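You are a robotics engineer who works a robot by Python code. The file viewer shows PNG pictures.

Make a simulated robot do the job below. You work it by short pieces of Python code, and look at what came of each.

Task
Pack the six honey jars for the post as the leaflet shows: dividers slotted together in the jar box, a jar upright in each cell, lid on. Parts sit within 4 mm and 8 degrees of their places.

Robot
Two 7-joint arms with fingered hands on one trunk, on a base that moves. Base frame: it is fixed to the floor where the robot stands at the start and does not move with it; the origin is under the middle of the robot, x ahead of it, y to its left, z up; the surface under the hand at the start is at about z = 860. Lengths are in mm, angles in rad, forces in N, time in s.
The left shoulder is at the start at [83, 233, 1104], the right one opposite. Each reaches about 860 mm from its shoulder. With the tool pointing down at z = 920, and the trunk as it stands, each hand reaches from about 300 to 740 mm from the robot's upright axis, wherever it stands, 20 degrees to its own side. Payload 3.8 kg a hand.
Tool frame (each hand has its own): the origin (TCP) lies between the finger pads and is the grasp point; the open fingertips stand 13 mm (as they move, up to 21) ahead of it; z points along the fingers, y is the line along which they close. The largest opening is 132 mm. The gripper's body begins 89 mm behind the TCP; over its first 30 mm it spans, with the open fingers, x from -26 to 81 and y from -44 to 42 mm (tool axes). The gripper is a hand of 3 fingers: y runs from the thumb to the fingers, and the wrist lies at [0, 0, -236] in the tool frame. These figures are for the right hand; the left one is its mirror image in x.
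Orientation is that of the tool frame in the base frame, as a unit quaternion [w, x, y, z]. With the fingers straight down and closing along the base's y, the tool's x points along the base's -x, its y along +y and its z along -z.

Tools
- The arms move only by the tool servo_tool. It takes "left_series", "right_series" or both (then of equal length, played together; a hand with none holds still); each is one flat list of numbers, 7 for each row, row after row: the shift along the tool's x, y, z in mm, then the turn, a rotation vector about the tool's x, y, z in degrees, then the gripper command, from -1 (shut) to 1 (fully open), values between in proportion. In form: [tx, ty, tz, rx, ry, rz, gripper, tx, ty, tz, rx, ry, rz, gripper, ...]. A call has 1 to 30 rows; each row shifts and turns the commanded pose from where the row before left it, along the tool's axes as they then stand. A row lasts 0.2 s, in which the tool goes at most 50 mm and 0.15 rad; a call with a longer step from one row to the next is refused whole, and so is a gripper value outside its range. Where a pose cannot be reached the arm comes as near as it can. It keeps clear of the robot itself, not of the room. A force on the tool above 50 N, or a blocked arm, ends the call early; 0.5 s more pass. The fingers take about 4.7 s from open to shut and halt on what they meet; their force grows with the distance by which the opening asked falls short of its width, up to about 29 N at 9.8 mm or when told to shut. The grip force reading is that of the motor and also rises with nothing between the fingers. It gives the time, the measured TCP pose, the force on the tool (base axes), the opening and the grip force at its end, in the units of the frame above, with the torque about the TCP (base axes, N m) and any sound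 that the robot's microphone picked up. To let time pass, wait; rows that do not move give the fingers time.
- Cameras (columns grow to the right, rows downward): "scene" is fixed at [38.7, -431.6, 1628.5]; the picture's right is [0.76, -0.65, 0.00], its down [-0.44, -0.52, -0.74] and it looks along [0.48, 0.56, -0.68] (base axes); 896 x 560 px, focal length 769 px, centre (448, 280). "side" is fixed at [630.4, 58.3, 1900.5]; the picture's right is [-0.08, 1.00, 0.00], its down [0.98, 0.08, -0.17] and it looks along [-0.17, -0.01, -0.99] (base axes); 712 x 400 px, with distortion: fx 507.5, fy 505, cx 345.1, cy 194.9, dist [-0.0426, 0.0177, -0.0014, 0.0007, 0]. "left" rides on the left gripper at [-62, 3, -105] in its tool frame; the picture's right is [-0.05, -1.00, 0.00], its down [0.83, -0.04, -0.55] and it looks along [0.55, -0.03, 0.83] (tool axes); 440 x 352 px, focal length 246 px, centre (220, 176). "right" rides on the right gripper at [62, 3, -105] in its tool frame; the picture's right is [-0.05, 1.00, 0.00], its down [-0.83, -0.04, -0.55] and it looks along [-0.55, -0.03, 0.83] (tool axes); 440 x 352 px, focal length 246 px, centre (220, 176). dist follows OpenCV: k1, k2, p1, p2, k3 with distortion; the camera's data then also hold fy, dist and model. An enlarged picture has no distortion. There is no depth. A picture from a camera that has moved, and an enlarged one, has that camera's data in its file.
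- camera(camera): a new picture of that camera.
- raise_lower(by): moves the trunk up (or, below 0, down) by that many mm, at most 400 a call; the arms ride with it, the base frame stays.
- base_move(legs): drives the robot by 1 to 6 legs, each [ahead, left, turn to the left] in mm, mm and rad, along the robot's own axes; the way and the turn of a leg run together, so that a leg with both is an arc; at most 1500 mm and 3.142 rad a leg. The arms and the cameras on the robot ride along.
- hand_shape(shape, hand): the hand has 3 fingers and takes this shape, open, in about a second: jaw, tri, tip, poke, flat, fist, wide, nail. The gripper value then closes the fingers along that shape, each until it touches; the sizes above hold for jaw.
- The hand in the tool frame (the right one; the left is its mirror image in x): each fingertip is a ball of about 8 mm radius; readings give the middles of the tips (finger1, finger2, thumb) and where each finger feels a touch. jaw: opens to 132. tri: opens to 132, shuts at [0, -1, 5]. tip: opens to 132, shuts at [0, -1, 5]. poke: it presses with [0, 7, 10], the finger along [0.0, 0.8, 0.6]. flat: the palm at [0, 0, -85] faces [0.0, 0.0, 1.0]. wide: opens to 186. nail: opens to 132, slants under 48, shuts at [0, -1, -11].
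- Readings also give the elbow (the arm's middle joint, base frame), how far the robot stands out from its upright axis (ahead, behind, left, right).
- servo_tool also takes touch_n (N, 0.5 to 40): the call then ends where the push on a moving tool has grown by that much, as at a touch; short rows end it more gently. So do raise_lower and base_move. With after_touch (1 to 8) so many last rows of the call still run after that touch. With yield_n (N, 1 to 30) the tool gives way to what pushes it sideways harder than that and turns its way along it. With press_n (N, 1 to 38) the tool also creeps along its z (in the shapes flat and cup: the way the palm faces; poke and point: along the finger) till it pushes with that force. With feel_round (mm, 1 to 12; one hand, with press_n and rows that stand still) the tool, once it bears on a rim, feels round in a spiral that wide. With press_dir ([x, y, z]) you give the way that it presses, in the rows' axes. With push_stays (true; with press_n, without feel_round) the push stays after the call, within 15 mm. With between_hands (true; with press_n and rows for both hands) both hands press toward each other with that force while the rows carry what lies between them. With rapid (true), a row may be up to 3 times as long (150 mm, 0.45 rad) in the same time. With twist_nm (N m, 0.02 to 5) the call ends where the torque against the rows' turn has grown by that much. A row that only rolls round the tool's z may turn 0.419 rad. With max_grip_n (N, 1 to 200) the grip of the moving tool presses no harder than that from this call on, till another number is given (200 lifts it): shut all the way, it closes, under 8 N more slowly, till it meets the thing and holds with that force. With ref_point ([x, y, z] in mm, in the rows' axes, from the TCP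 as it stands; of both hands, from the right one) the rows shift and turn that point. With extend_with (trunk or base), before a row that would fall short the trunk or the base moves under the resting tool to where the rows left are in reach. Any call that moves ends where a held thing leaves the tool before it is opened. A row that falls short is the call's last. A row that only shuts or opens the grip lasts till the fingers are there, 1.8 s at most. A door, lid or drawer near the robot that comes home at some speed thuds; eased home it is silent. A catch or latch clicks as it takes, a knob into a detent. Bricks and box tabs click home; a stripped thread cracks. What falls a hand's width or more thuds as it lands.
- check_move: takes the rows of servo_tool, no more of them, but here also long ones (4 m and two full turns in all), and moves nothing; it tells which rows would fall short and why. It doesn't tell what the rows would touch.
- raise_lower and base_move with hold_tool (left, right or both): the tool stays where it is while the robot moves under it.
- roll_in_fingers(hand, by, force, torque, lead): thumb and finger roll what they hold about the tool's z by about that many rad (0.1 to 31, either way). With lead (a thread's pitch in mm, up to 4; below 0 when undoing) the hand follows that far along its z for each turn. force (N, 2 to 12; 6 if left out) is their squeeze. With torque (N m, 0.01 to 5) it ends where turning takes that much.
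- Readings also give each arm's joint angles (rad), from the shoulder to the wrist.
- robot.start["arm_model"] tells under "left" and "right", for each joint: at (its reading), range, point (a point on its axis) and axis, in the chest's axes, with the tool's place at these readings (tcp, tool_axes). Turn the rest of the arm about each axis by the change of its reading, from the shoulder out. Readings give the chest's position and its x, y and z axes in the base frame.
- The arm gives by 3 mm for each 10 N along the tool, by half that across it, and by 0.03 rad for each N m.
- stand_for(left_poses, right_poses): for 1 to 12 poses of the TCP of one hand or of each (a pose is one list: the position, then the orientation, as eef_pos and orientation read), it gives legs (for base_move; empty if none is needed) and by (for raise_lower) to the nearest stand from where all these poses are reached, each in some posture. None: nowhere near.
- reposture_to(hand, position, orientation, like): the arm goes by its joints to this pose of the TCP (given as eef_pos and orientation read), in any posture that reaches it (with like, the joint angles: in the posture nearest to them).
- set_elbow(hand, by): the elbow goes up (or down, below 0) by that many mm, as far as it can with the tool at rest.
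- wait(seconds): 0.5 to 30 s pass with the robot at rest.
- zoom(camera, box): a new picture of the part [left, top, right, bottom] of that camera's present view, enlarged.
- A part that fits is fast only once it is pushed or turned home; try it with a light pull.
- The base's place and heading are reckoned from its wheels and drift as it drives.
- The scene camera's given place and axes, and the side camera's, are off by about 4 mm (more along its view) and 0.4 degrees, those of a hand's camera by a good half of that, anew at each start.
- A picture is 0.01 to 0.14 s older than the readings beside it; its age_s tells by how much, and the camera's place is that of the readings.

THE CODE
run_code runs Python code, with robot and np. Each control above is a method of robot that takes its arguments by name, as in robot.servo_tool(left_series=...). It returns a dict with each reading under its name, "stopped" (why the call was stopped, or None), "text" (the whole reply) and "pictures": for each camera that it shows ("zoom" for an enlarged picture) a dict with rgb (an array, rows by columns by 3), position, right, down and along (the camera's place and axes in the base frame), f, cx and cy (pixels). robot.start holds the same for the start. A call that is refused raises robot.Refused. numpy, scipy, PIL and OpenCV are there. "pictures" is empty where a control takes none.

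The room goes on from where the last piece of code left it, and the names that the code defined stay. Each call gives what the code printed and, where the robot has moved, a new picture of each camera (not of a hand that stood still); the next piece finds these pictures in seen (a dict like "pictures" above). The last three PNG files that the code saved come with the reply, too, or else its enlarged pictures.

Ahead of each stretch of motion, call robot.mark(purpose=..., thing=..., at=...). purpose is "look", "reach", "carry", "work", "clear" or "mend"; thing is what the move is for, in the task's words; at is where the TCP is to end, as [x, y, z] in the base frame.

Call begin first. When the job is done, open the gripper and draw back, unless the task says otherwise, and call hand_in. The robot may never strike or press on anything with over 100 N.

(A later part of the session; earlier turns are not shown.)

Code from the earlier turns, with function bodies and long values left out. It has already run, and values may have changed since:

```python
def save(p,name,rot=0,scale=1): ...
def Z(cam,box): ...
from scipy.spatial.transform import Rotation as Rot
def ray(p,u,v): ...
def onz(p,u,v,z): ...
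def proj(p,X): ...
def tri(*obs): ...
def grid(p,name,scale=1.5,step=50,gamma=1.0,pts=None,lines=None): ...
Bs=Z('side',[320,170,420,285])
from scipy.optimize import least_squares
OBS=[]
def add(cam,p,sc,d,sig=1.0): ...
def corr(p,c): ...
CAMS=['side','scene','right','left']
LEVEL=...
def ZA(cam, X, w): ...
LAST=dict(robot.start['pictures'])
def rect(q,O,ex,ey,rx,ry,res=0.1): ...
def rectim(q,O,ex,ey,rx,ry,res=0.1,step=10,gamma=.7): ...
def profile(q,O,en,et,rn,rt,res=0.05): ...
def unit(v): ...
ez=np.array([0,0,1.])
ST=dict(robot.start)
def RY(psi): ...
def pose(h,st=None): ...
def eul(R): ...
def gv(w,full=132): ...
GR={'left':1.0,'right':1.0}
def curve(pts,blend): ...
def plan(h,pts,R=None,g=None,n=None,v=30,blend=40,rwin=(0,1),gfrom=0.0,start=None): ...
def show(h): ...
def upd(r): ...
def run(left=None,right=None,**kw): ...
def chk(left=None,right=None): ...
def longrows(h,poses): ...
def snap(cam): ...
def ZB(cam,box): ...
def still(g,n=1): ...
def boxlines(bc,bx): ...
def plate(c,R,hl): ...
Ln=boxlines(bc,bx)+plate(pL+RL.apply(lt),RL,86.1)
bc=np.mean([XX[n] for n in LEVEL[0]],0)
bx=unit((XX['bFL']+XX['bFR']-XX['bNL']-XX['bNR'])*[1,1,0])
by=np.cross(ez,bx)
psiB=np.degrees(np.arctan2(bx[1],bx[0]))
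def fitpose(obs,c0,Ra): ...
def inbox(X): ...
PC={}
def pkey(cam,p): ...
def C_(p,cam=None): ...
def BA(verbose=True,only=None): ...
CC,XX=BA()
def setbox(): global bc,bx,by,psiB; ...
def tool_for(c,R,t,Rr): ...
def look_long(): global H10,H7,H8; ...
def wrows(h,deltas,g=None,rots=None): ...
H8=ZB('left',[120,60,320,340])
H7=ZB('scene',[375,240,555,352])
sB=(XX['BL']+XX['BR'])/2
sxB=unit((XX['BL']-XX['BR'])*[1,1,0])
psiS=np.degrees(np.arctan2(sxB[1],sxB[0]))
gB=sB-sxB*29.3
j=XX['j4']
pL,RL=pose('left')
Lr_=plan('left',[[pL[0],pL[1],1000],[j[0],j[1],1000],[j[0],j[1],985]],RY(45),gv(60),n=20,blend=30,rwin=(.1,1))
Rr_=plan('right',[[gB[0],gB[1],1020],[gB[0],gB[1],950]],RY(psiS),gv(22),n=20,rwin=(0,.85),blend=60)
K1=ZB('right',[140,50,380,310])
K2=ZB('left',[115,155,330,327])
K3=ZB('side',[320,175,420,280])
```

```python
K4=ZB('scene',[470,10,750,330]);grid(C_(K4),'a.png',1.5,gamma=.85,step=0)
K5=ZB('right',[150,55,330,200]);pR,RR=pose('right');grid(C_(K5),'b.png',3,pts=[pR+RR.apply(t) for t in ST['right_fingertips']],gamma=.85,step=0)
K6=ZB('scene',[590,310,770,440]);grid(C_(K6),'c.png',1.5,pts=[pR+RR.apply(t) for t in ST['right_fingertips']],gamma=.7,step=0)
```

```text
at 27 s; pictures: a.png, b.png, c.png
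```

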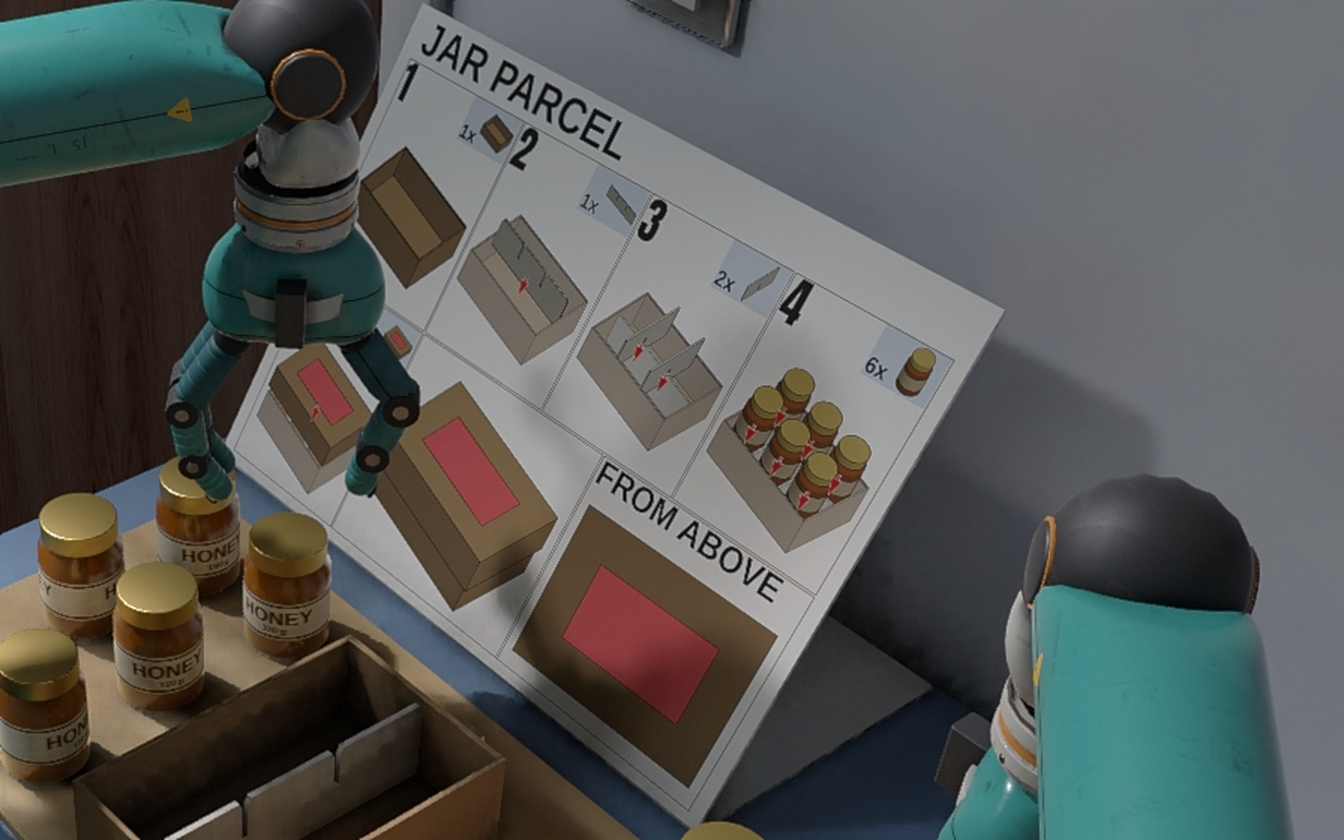

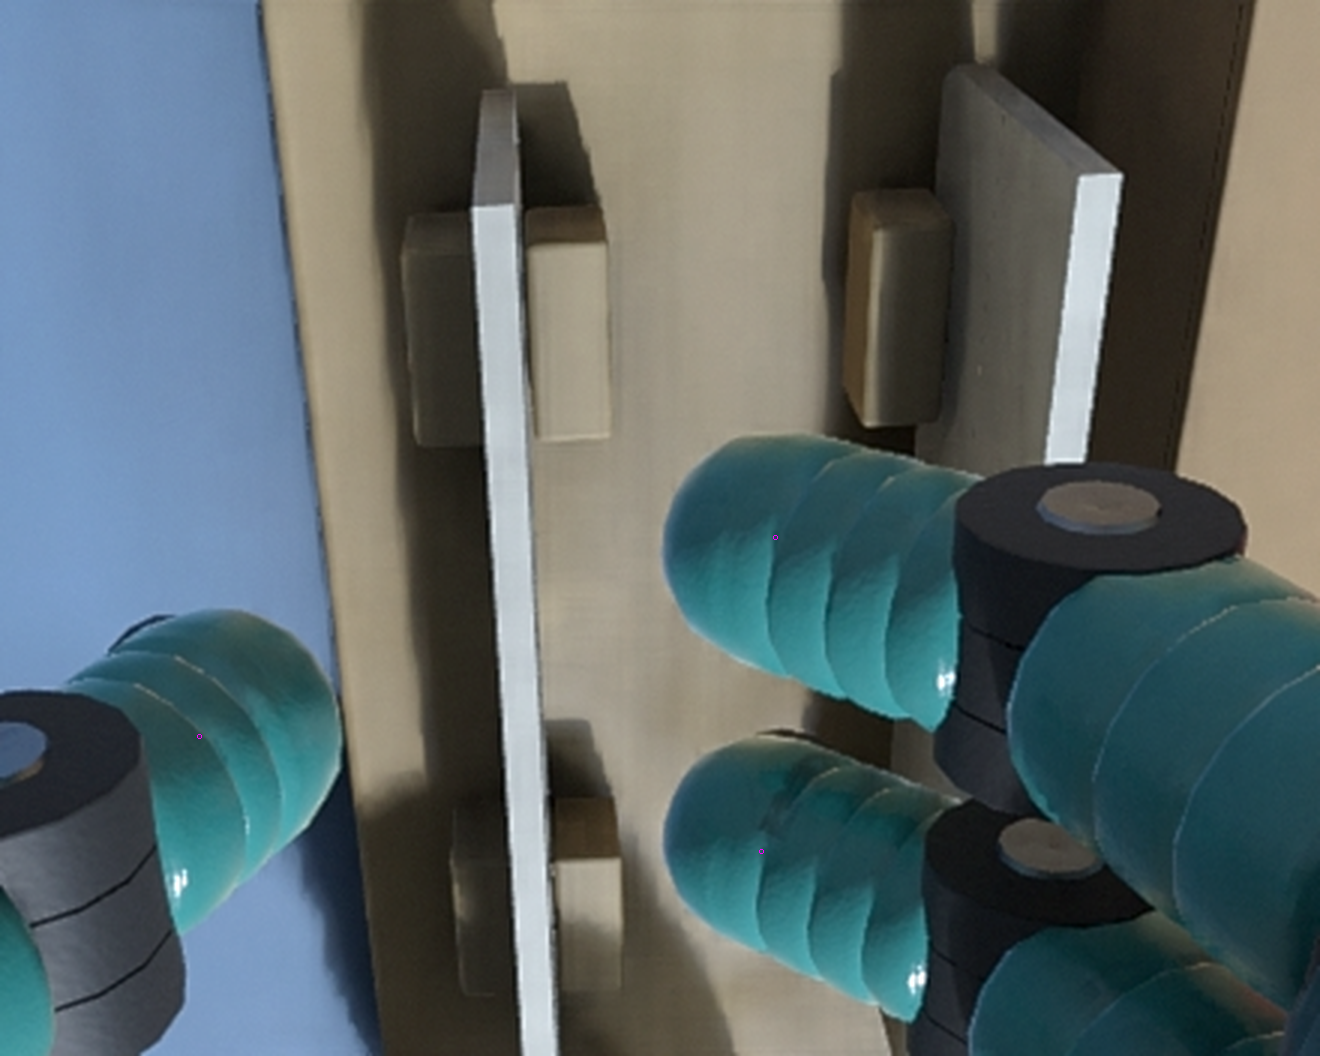

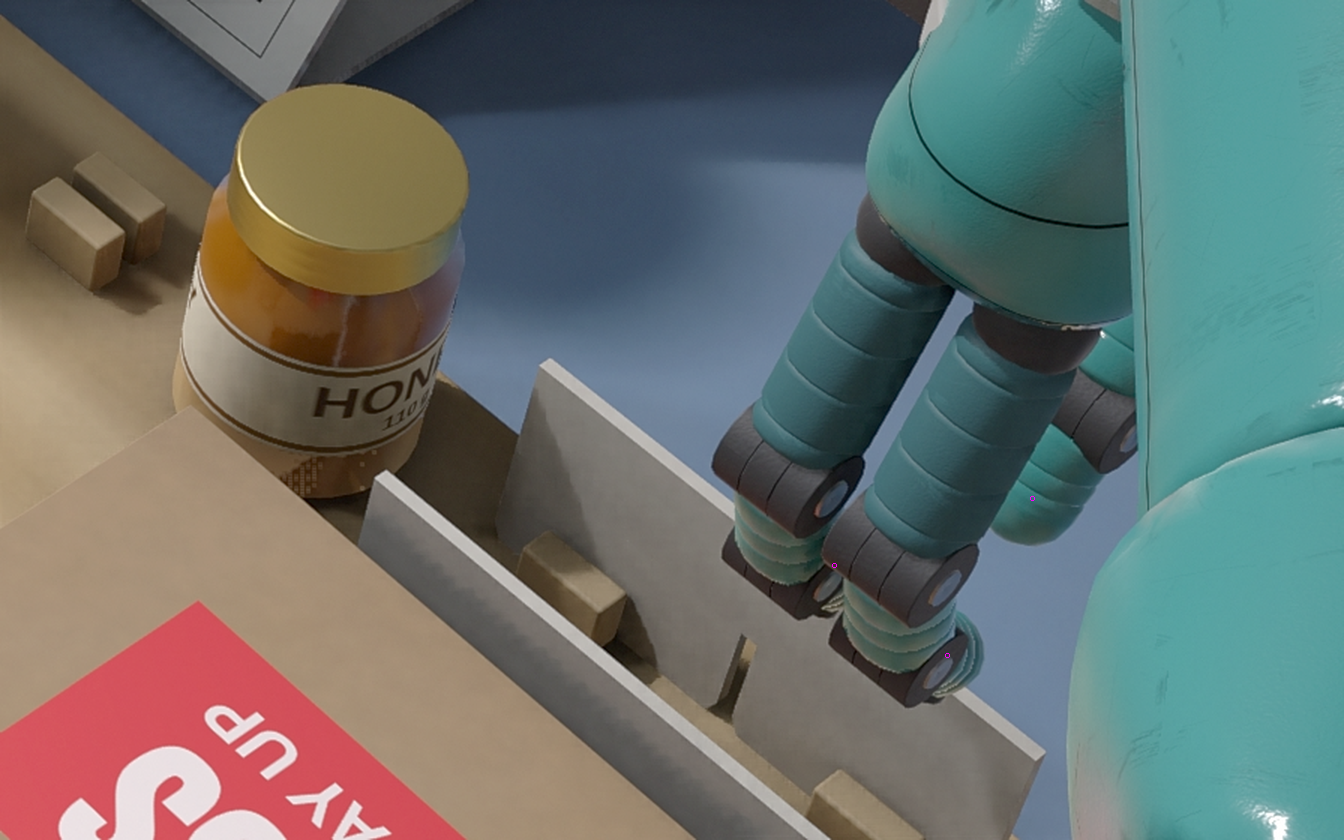

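```python
add('right',K1,3,dict(BL=(517,736),AL=(748,728),dFL=(778,816),rFR=(1145,64)),1.0)
add('right',K5,3,dict(BR=(493,206),AR=(1101,174)),0.7)
add('scene',K6,1.5,dict(BR=(1040,757),BL=(546,363),AL=(381,476),j6=(352,167),rFL=(199,601),dFL=(190,406)),0.8)
add('left',K2,3,dict(bFL=(884,240),bNL=(48,746),bNR=(503,1018),bFR=(1287,676),bNL0=(140,497),m1=(805,611),m2=(770,629),m3=(541,745),m4=(512,759),mN=(313,858),dNL=(917,938)),1.1)
add('side',K3,1.8,dict(bNR=(447,14),bNL=(862,66),bFL=(792,690),bFR=(366,635),mN=(658,61),m4=(634,236),m3=(631,258),m2=(608,438),m1=(605,460),mF=(581,646)),0.7)
OBS[:]=[o for o in OBS if not(o[1] is Bs and o[2]=='bFL')]
LEVEL.append(['mN','m1','m2','m3','m4','mF'])
CC,XX=BA();setbox()
with np.printoptions(precision=2): print(bc,psiB,inbox([XX[n] for n in LEVEL[0]+LEVEL[-1]]))
sB=(XX['BL']+XX['BR'])/2;sxB=unit((XX['BL']-XX['BR'])*[1,1,0]);psiS=np.degrees(np.arctan2(sxB[1],sxB[0]))
def true_pose(h,p):
    # TCP from the adjusted camera of that hand
    _,R=pose(h);M=np.array([p['right'],p['down'],p['along']]).T
    return np.array(p['position'])+M@PC.get(pkey(h,p),np.zeros(6))[:3]-R.apply([62 if h=='right' else -62,3,-105]),R
pR,RR=true_pose('right',K1);print(pR,pose('right')[0],psiS,RR.inv().apply(np.array([XX['BL'],XX['BR']])-pR))
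```

```text
side [-2.29 -0.46 -0.38  0.19  0.05  0.16]
scene [-0.64  2.21 -6.87 -0.22  0.21  0.22]
right [ 0.49  2.65  0.39 -0.18  0.02 -0.02]
left [ 2.37  0.64  1.06 -0.04 -0.    0.19]
left [ 457.9  197.1 1187.6] [ 0.13  0.13 -0.09 -0.02  0.02  0.03]
left [ 627.   -89.5 1014.3] [ 0.38 -0.32 -0.11  0.02  0.02  0.01]
left [ 627.    87.1 1082.3] [ 0.11 -0.83 -0.39  0.05 -0.02  0.04]
left [ 628.4  -86.8 1057.9] [ 0.19  0.24  1.1   0.05 -0.04 -0.03]
left [ 628.9   81.7 1017.9] [-0.15  0.66 -0.15 -0.01 -0.01 -0.  ]
left [ 670.2  262.4 1090.6] [-0.52  0.08  0.01 -0.12  0.02  0.  ]
right [ 342.2 -166.5 1309.9] [ 0.05  0.14  0.08 -0.01 -0.   -0.02]
right [ 342.2 -166.4 1310. ] [ 0.13 -0.12  0.45  0.01  0.03 -0.03]
right [ 617.3 -288.1 1055.4] [-0.15  0.17 -0.53 -0.05 -0.02  0.04]
rms 1.9645392007561218 [('side', 'BL', array([-1.1,  0.1])), ('left', 'bNL', array([ 0.7, -0.2])), ('left', 'bNR', array([-0.8, -0.1])), ('scene', 'm1', array([-0.9,  0.4])), ('scene', 'm4', array([ 0.8, -0.2])), ('left', 'bNR', array([ 0.1, -1. ])), ('left', 'dNL', array([ 3.9, 36. ])), ('side', 'm3', array([-0. ,  0.8])), ('side', 'm1', array([-0.2,  1.4]))]
AL [ 585.2 -138.   919. ]; AR [ 578.  -250.9  919. ]; BL [ 630.1 -140.7  918.8]; BR [ 622.7 -253.8  919. ]; L1 [628.4 -10.9 919. ]; L2 [628.8  -3.4 919.2]; L3 [632.2  47.9 919.1]; L4 [632.6  55.2 919.2]; LL [635.9 107.1 919. ]; LR [625.1 -61.9 919. ]; bFL [609.3 144.7 927.7]; bFR [603.2  24.4 927.5]; bNL [430.1 153.8 927.7]; bNL0 [430.3 153.8 870.2]; bNR [424.2  33.3 928. ]; bNR0 [424.2  33.7 870.4]; dFL [ 576.9 -100.9  911.7]; dFR [ 563.3 -287.6  911.7]; dNL [448.8 -91.4 910.9]; dNL0 [448.7 -91.4 870.1]; dNR [ 435.1 -278.   911.6]; h_fb [602.   81.4 937.8]; h_nb [430.4  90.3 938. ]; h_nt [432.6  94.2 988.3]; j1 [463.8 227.6 941.2]; j2 [546.1 229.9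 941.2]; j3 [551.6 306.8 941.2]; j4 [628.9 217.2 941.2]; j5 [626.9 293.  941.2]; j6 [622.9 -95.8 941. ]; lt1_0 [649.2 -36.3 948.4]; lt1_1 [650.7 -13.5 948.7]; lt1_2 [607.6 -22.6 948.6]; m1 [550.1  87.9 924. ]; m2 [542.9  88.4 923.8]; m3 [491.5  91.3 924.1]; m4 [484.2  91.8 923.9]; mF [601.6  85.  924. ]; mN [432.9  95.  923.9]; matNL [430.5 363.6 870.2]; rFL [ 542.3 -132.3  911.9]; rFR [ 533.6 -251.3  911.7]; rNL [ 479.1 -127.7  911.8]; rNR [ 470.2 -246.8  911.7]; tabNL [434.  418.6 861.6]
[516.7   89.07 927.72] -2.8620988081573446 [[-89.63 -60.28   0.28]
 [-89.71  60.28  -0.04]
 [ 89.74  60.22  -0.07]
 [ 89.61 -60.22  -0.18]
 [-83.99   1.72  -3.78]
 [ 33.46   0.54  -3.69]
 [ 26.18   0.6   -3.89]
 [-25.33   1.    -3.64]
 [-32.62   1.08  -3.86]
 [ 85.04   0.17  -3.72]]
[ 624.3 -226.7  950.8] [ 625.4 -226.4  951.7] 86.2478311601154 [[-86.3  -0.2  31.9]
 [ 27.   -0.2  31.9]]
at 27 s; pictures: none, as the robot has not moved
```

```python
OBS[:]=[(o[:2]+('dNL0',)+o[3:]) if (o[1] is K2 and o[2]=='dNL') else o for o in OBS]
CC,XX=BA(False);setbox()
EST={'right':np.array([624.5,-226.5,950.9]),'left':np.array([627.0,217.0,985.6])}
def rpose(h):
    w,x,y,z=ST[h+'_orientation'];return np.array(ST[h+'_eef_pos'],float),Rot.from_quat([x,y,z,w])
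ESTR={h:rpose(h)[1] for h in EST}
def pose(h,st=None): return EST[h].copy(),ESTR[h]
def run(left=None,right=None,**kw):
    a={}
    if left is not None: a['left_series']=[float(x) for x in np.array(left).ravel()]
    if right is not None: a['right_series']=[float(x) for x in np.array(right).ravel()]
    r=upd(robot.servo_tool(**a,**kw))
    print('t',r['time'],'stopped',r['stopped'],{k:v for k,v in r.items() if k not in robot.start and 'joints allow' not in k and 'stopped' not in k})
    for h,s in (('left',left),('right',right)):
        if s is None: continue
        s=np.array(s).reshape(-1,7);GR[h]=float(s[-1,6]);p,R=pose(h);p0=p.copy()
        for row in s: p=p+R.apply(row[:3]);R=R*Rot.from_rotvec(np.radians(row[3:6]))
        m,Rm=rpose(h);c=snap(h);m=(m+c['position']-Rm.apply([62 if h=='right' else -62,3,-105]))/2
        if r['stopped'] or 'press_n' in kw or np.linalg.norm(m-p)>4:
            print('  dead-reckoned',p,'measured',m)
            if np.linalg.norm((m-p)[:2])<3: EST[h]=np.r_[(p+0.3*(m-p))[:2],m[2]]
            else: EST[h]=m
            ESTR[h]=Rm
        else:
            EST[h]=p+0.3*(m-p);ESTR[h]=R*Rot.from_rotvec(0.7*(R.inv()*Rm).as_rotvec())
        show(h);print('  meas',m,eul(Rm))
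    return r
sB=(XX['BL']+XX['BR'])/2;sxB=unit((XX['BL']-XX['BR'])*[1,1,0]);psiS=np.degrees(np.arctan2(sxB[1],sxB[0]))
gB=sB-sxB*29.3;gB[2]=910;print(gB)
r=run(right=plan('right',[gB],RY(psiS),gv(16),n=5))
r=run(right=still(-1),max_grip_n=14)
```

```text
[ 624.8 -226.6  910. ]
t 28.0 stopped None {}
right [ 624.84 -226.35  910.03] ypr [86.28  0.06 -0.05] F [0.3, 0.3, 0.3] T [0.0, -0.01, 0.0] w 15.2 gf 0.0 [[12.3, 14.6, 4.8], [-12.4, 15.7, 5.4], [0.6, -17.4, 4.5]]
  meas [ 625.  -225.8  910.1] [86.3  0.1 -0.1]
t 29.4 stopped None {'left_mean force': [-0.02, 0.12, -0.13], 'right_mean force': [-0.06, 0.22, 0.36], 'right_touch': [[11.3, 2.4, 5.0], [-12.0, 1.7, 4.4], [-0.5, -0.7, 4.0]]}
right [ 624.85 -226.17  910.17] ypr [86.28  0.08 -0.07] F [-0.5, -0.3, -0.4] T [0.02, 0.01, 0.02] w 0.1 gf 13.4 [[11.9, 7.5, 4.4], [-11.4, 6.9, 5.3], [0.2, -7.1, 3.7]]
  meas [ 624.9 -225.7  910.5] [86.3  0.1 -0.1]
at 29 s; pictures: scene, right, side
```

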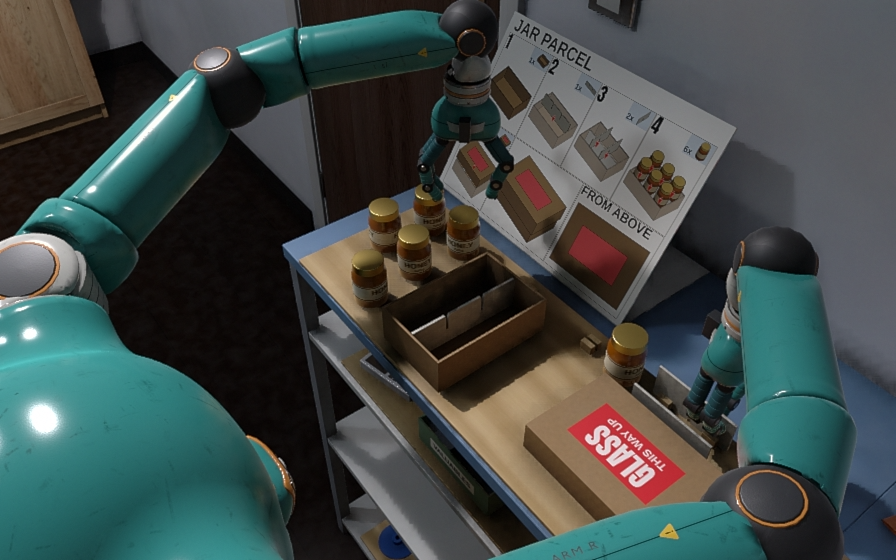

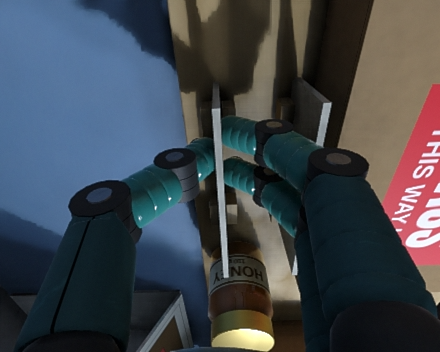

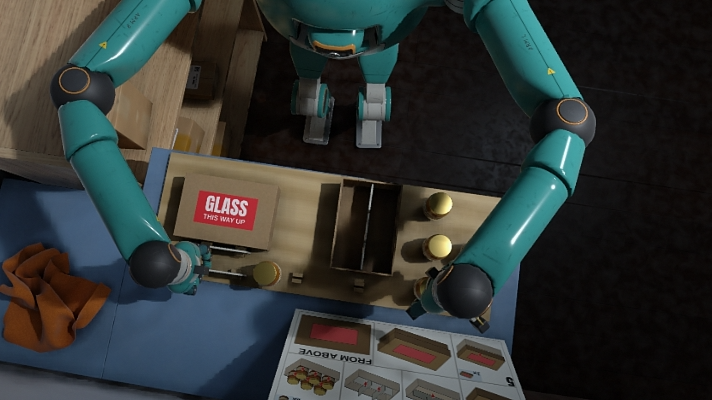

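```python
pR,RR=pose('right');st=RR.inv().apply(sB-pR);sR=Rot.from_euler('x',2.3,degrees=True)
st=np.array([0,0,4])+sR.apply(st-[0,0,4]);print(st)
slotF=(XX['m1']+XX['m2'])/2;slotN=(XX['m3']+XX['m4'])/2;print(inbox(slotF),inbox(slotN))
T,Rt=tool_for(bc+bx*29.6+by*0.2+ez*58,RY(psiB+90),st,sR);print(T,eul(Rt))
robot.mark(purpose='carry',thing='short divider',at=[float(T[0]),float(T[1]),915.0])
rows=plan('right',[[pR[0],pR[1],1002],[T[0],T[1],1002],T],Rt,-1,v=30,blend=22,rwin=(0.25,0.9));print(len(rows))
chk(right=rows)
r=run(right=rows)
def look_short(sx_):
    global Qr,Ql,Qc,Qs,Ln
    for c in CAMS: snap(c)
    pR,RR=pose('right');c=pR+RR.apply(st)
    Ln=boxlines(bc,bx)+plate(c,RR*sR,56.65)
    with np.printoptions(precision=2): print('pred',inbox(c),eul(RR*sR),inbox(c+(RR*sR).apply([[56.65,0,50],[0,0,50],[-56.65,0,50]])))
    Qr=ZB('right',[90,60,370,284]);grid(C_(Qr),'a.png',3,gamma=.7,step=0)
    Ql=ZA('left',bc+bx*sx_+ez*15,95);grid(C_(Ql),'b.png',3,gamma=.6,step=0)
    Qc=ZA('scene',bc+bx*sx_+ez*15,76);grid(C_(Qc),'c.png',1.5,lines=Ln,gamma=.6,step=0)
look_short(29.6)
```

```text
[-28.9   0.6  -8.5]
[29.8  0.6 -3.8] [-29.    1.1  -3.8]
[544.9  59.4 976.6] [87.2  2.3  0.1]
18
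every row is in reach
right fingertips at the last pose, as now bent (base frame): [[536.0, 47.0, 972.0], [537.0, 71.0, 972.0], [551.0, 58.0, 972.0]]
t 33.4 stopped None {'right_touch': [[11.0, 1.8, 5.1], [-12.1, 2.1, 5.5], [0.0, -1.0, 3.3]]}
right [544.34  59.06 976.67] ypr [87.38  1.93  0.29] F [-0.2, -0.8, 0.3] T [0.01, -0.01, 0.01] w 0.1 gf 13.8 [[11.9, 7.5, 4.4], [-11.4, 6.9, 5.3], [0.2, -7.1, 3.7]]
  meas [543.   58.3 976.9] [87.5  1.8  0.4]
pred [28.89 -0.17 58.21] [87.39 -0.37  0.18] [[ 29.42 -56.64   8.02]
 [ 29.2    0.01   8.21]
 [ 28.98  56.66   8.41]]
at 33 s; pictures: scene, right, side, a.png, b.png, c.png
```

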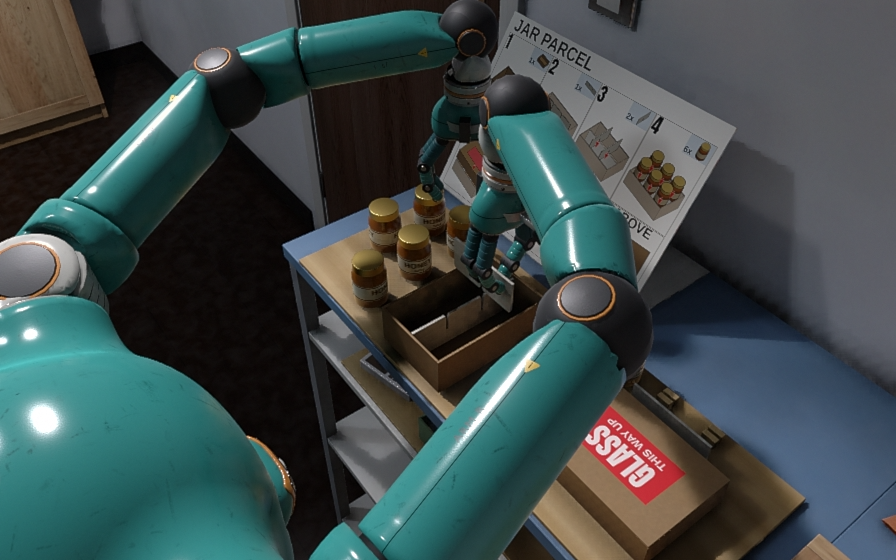

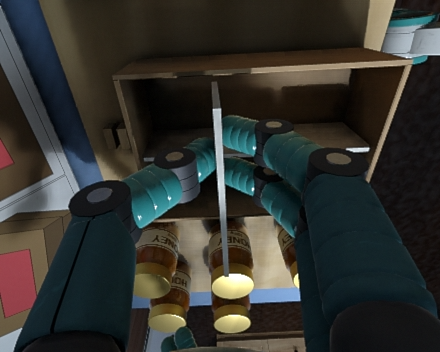

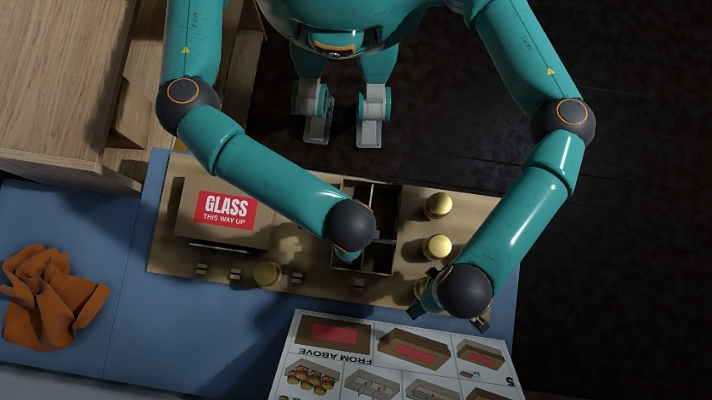

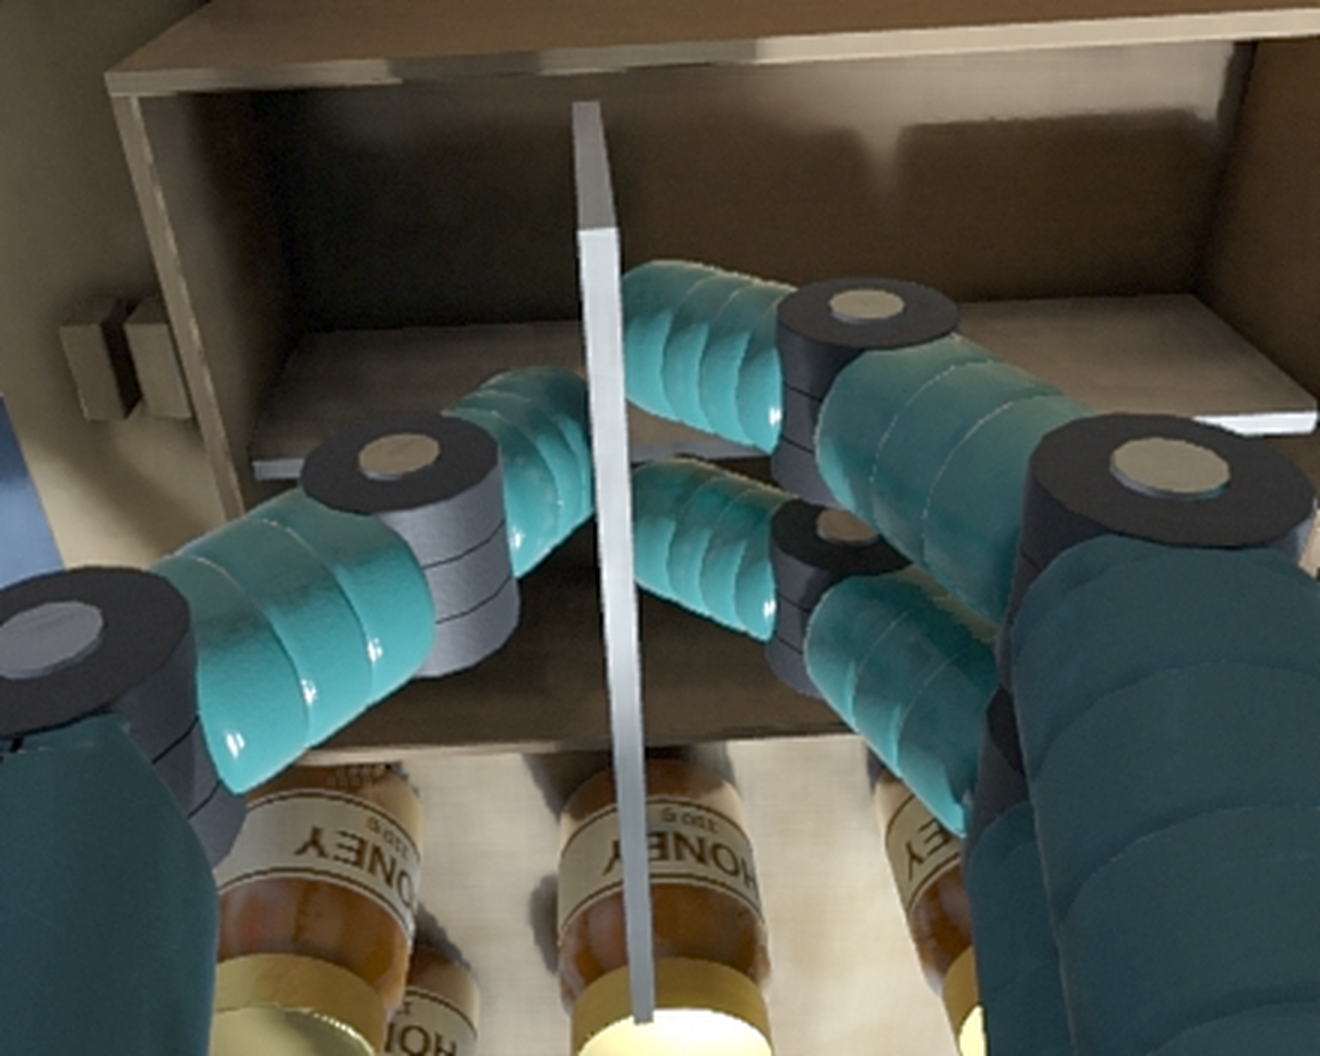

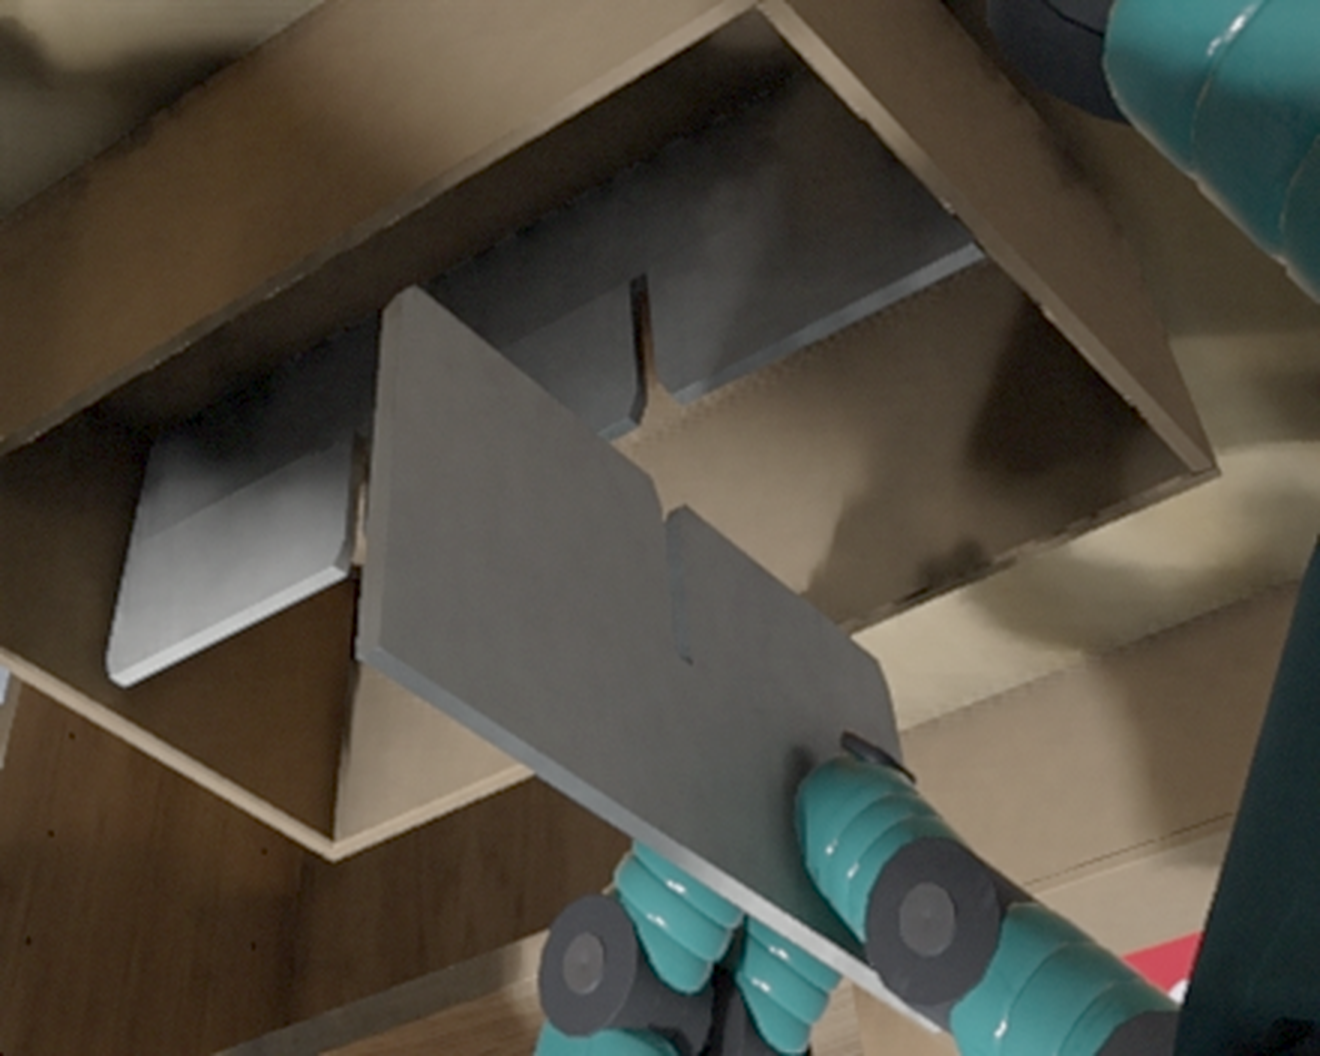

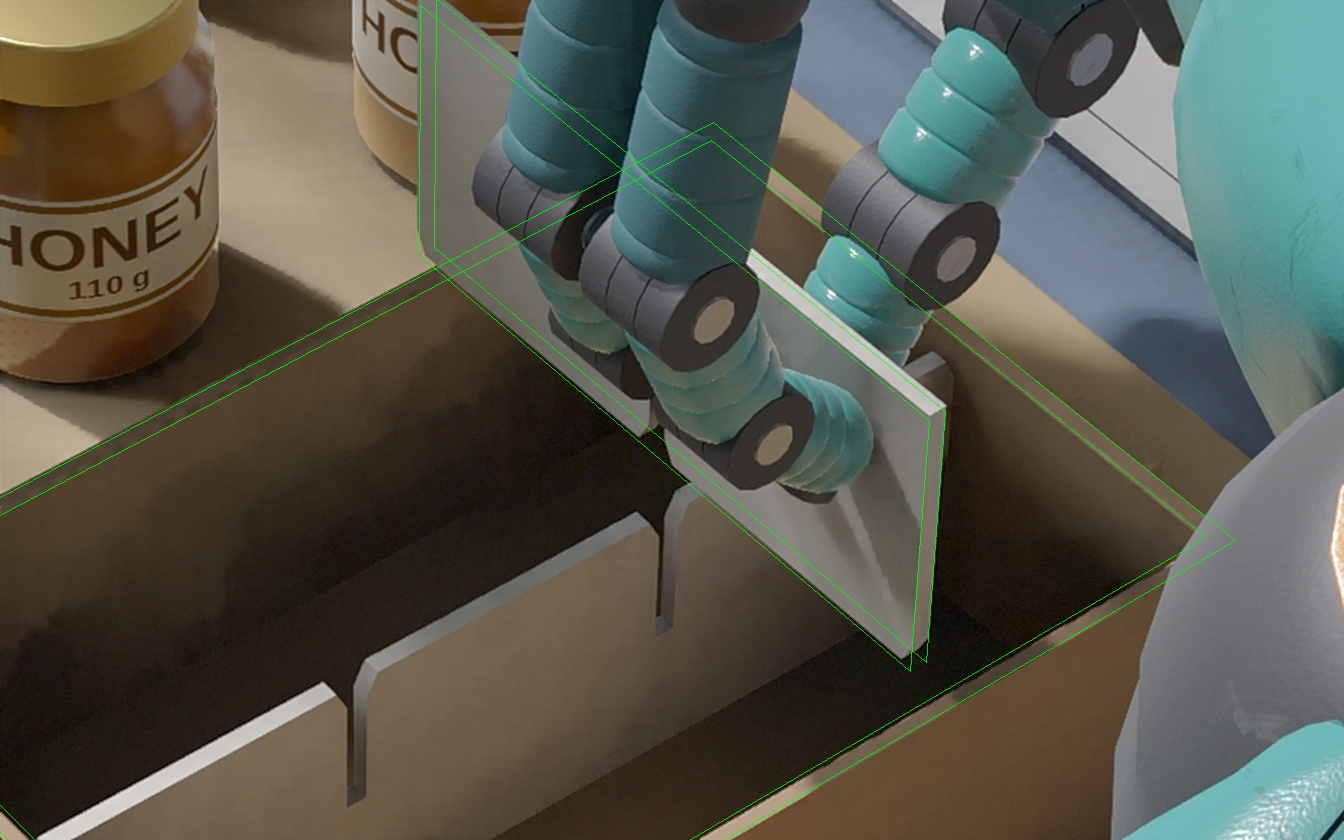

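```python
def pnp(p,sc,d,sig=(1,1,1,.15,.15,.15)):
    q0=C_(p);X=np.array([XX[n] if isinstance(n,str) else n for n,_ in d]);uv=np.array([u for _,u in d])/sc
    def res(c):
        q=corr(q0,c);return np.r_[((proj(q,X)-uv)/q['f']*((X-q['position'])@q['along'])[:,None]/0.3).ravel(),c/np.array(sig)]
    s=least_squares(res,np.zeros(6),loss='soft_l1',f_scale=2)
    with np.printoptions(precision=2): print('pnp',p['cam'],s.x,s.fun[:-6]*.3)
    return corr(q0,s.x)
qr=pnp(Qr,3,[('bFR',(105,74)),('mF',(255,469)),('mN',(1316,420))])
ql=pnp(Ql,3,[('bFR',(1221,475)),('bNR',(333,862)),('mN',(119,682)),('m1',(677,399)),('m2',(634,421)),('m4',(342,570))])
qc=pnp(Qc,1.5,[('m2',(643,517)),('m3',(372,665)),('m4',(328,688)),('m1',(686,493))],sig=(.5,.5,.5,.01,.01,.01))
ob=[(qr,3,(56.65,0,0),(599,230)),(qr,3,(56.65,0,46.5),(586,102)),(qr,3,(-56.65,0,0),(644,1022)),
(ql,3,(-56.65,-1.5,0),(379,647)),(ql,3,(-56.65,1.5,0),(358,657)),(ql,3,(-54.9,-1.5,50),(415,285)),(ql,3,(54.9,-1.5,50),(877,660)),(ql,3,(-3.6,-1.5,50),(651,478)),(ql,3,(3.6,-1.5,50),(686,505)),
(qc,1.5,(56.65,1.5,0),(930,417)),(qc,1.5,(56.65,-1.5,0),(946,407)),(qc,1.5,(54.9,1.5,50),(901,659)),(qc,1.5,(-3.6,1.5,50),(638,436))]
pR,RR=pose('right')
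cP,RP=fitpose(ob,pR+RR.apply(st),RR*sR)
with np.printoptions(precision=2): print(psiB+90,inbox(cP),eul(RP),inbox(cP+RP.apply([[56.65,0,50],[0,0,50],[-56.65,0,50]])))
```

```text
pnp right [-1.28 -0.85 -1.56  0.05 -0.09 -0.01] [ 0.12 -0.09 -0.31  0.09  0.06 -0.07]
pnp left [-0.58  0.76  0.16  0.12  0.02  0.04] [ 0.09 -0.06  0.33 -0.31 -0.26 -0.04 -0.32  0.57  0.19  0.1  -0.09 -0.07]
pnp scene [ 0.02  0.16  0.05 -0.   -0.    0.  ] [ 0.21 -0.1  -0.13 -0.03  0.47 -0.08 -0.62  0.3 ]
res [ 0.1 -0.2  0.2 -0.1  0.2  0.2  0.1 -0.   0.1 -0.  -0.2  0.1  0.1 -0.1  0.2  0.  -0.5 -0.3 -0.1 -0.2 -0.1 -0.1  0.1 -0.   0.4  0.1]
87.16371829300745 [28.49 -0.44 59.59] [87.45 -0.53  0.44] [[ 29.21 -56.68   9.13]
 [ 28.93  -0.03   9.59]
 [ 28.65  56.61  10.06]]
at 33 s; pictures: none, as the robot has not moved
```

```python
st=RR.inv().apply(cP-pR);sR=RR.inv()*RP
T,Rt=tool_for(bc+bx*29.6+by*0.25+ez*52,RY(psiB+90),st,sR)
rows=plan('right',[T],Rt,-1,n=3)
dn=np.array([np.r_[Rt.inv().apply([0,0,-d]),0,0,0,-1] for d in [1.5]*10])
r=run(right=np.r_[rows,dn],touch_n=2.5)
look_short(29.6)
```

```text
t 36.4 stopped None {'right_touch': [[12.3, 1.9, 4.9], [-12.7, 2.1, 4.6], [-0.4, -0.2, 4.7]]}
right [545.07  59.28 954.36] ypr [87.09  2.56 -0.22] F [0.4, 0.3, 0.2] T [-0.03, 0.0, -0.03] w 0.1 gf 14.2 [[11.9, 7.5, 4.4], [-11.4, 6.9, 5.3], [0.2, -7.1, 3.7]]
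  meas [544.6  58.5 954.5] [87.1  2.6 -0.3]
pred [29.45 -0.08 37.01] [87.16  0.1  -0.08] [[ 29.36 -56.81 -12.91]
 [ 29.37  -0.16 -12.99]
 [ 29.38  56.49 -13.08]]
at 36 s; pictures: scene, right, side, a.png, b.png, c.png
```

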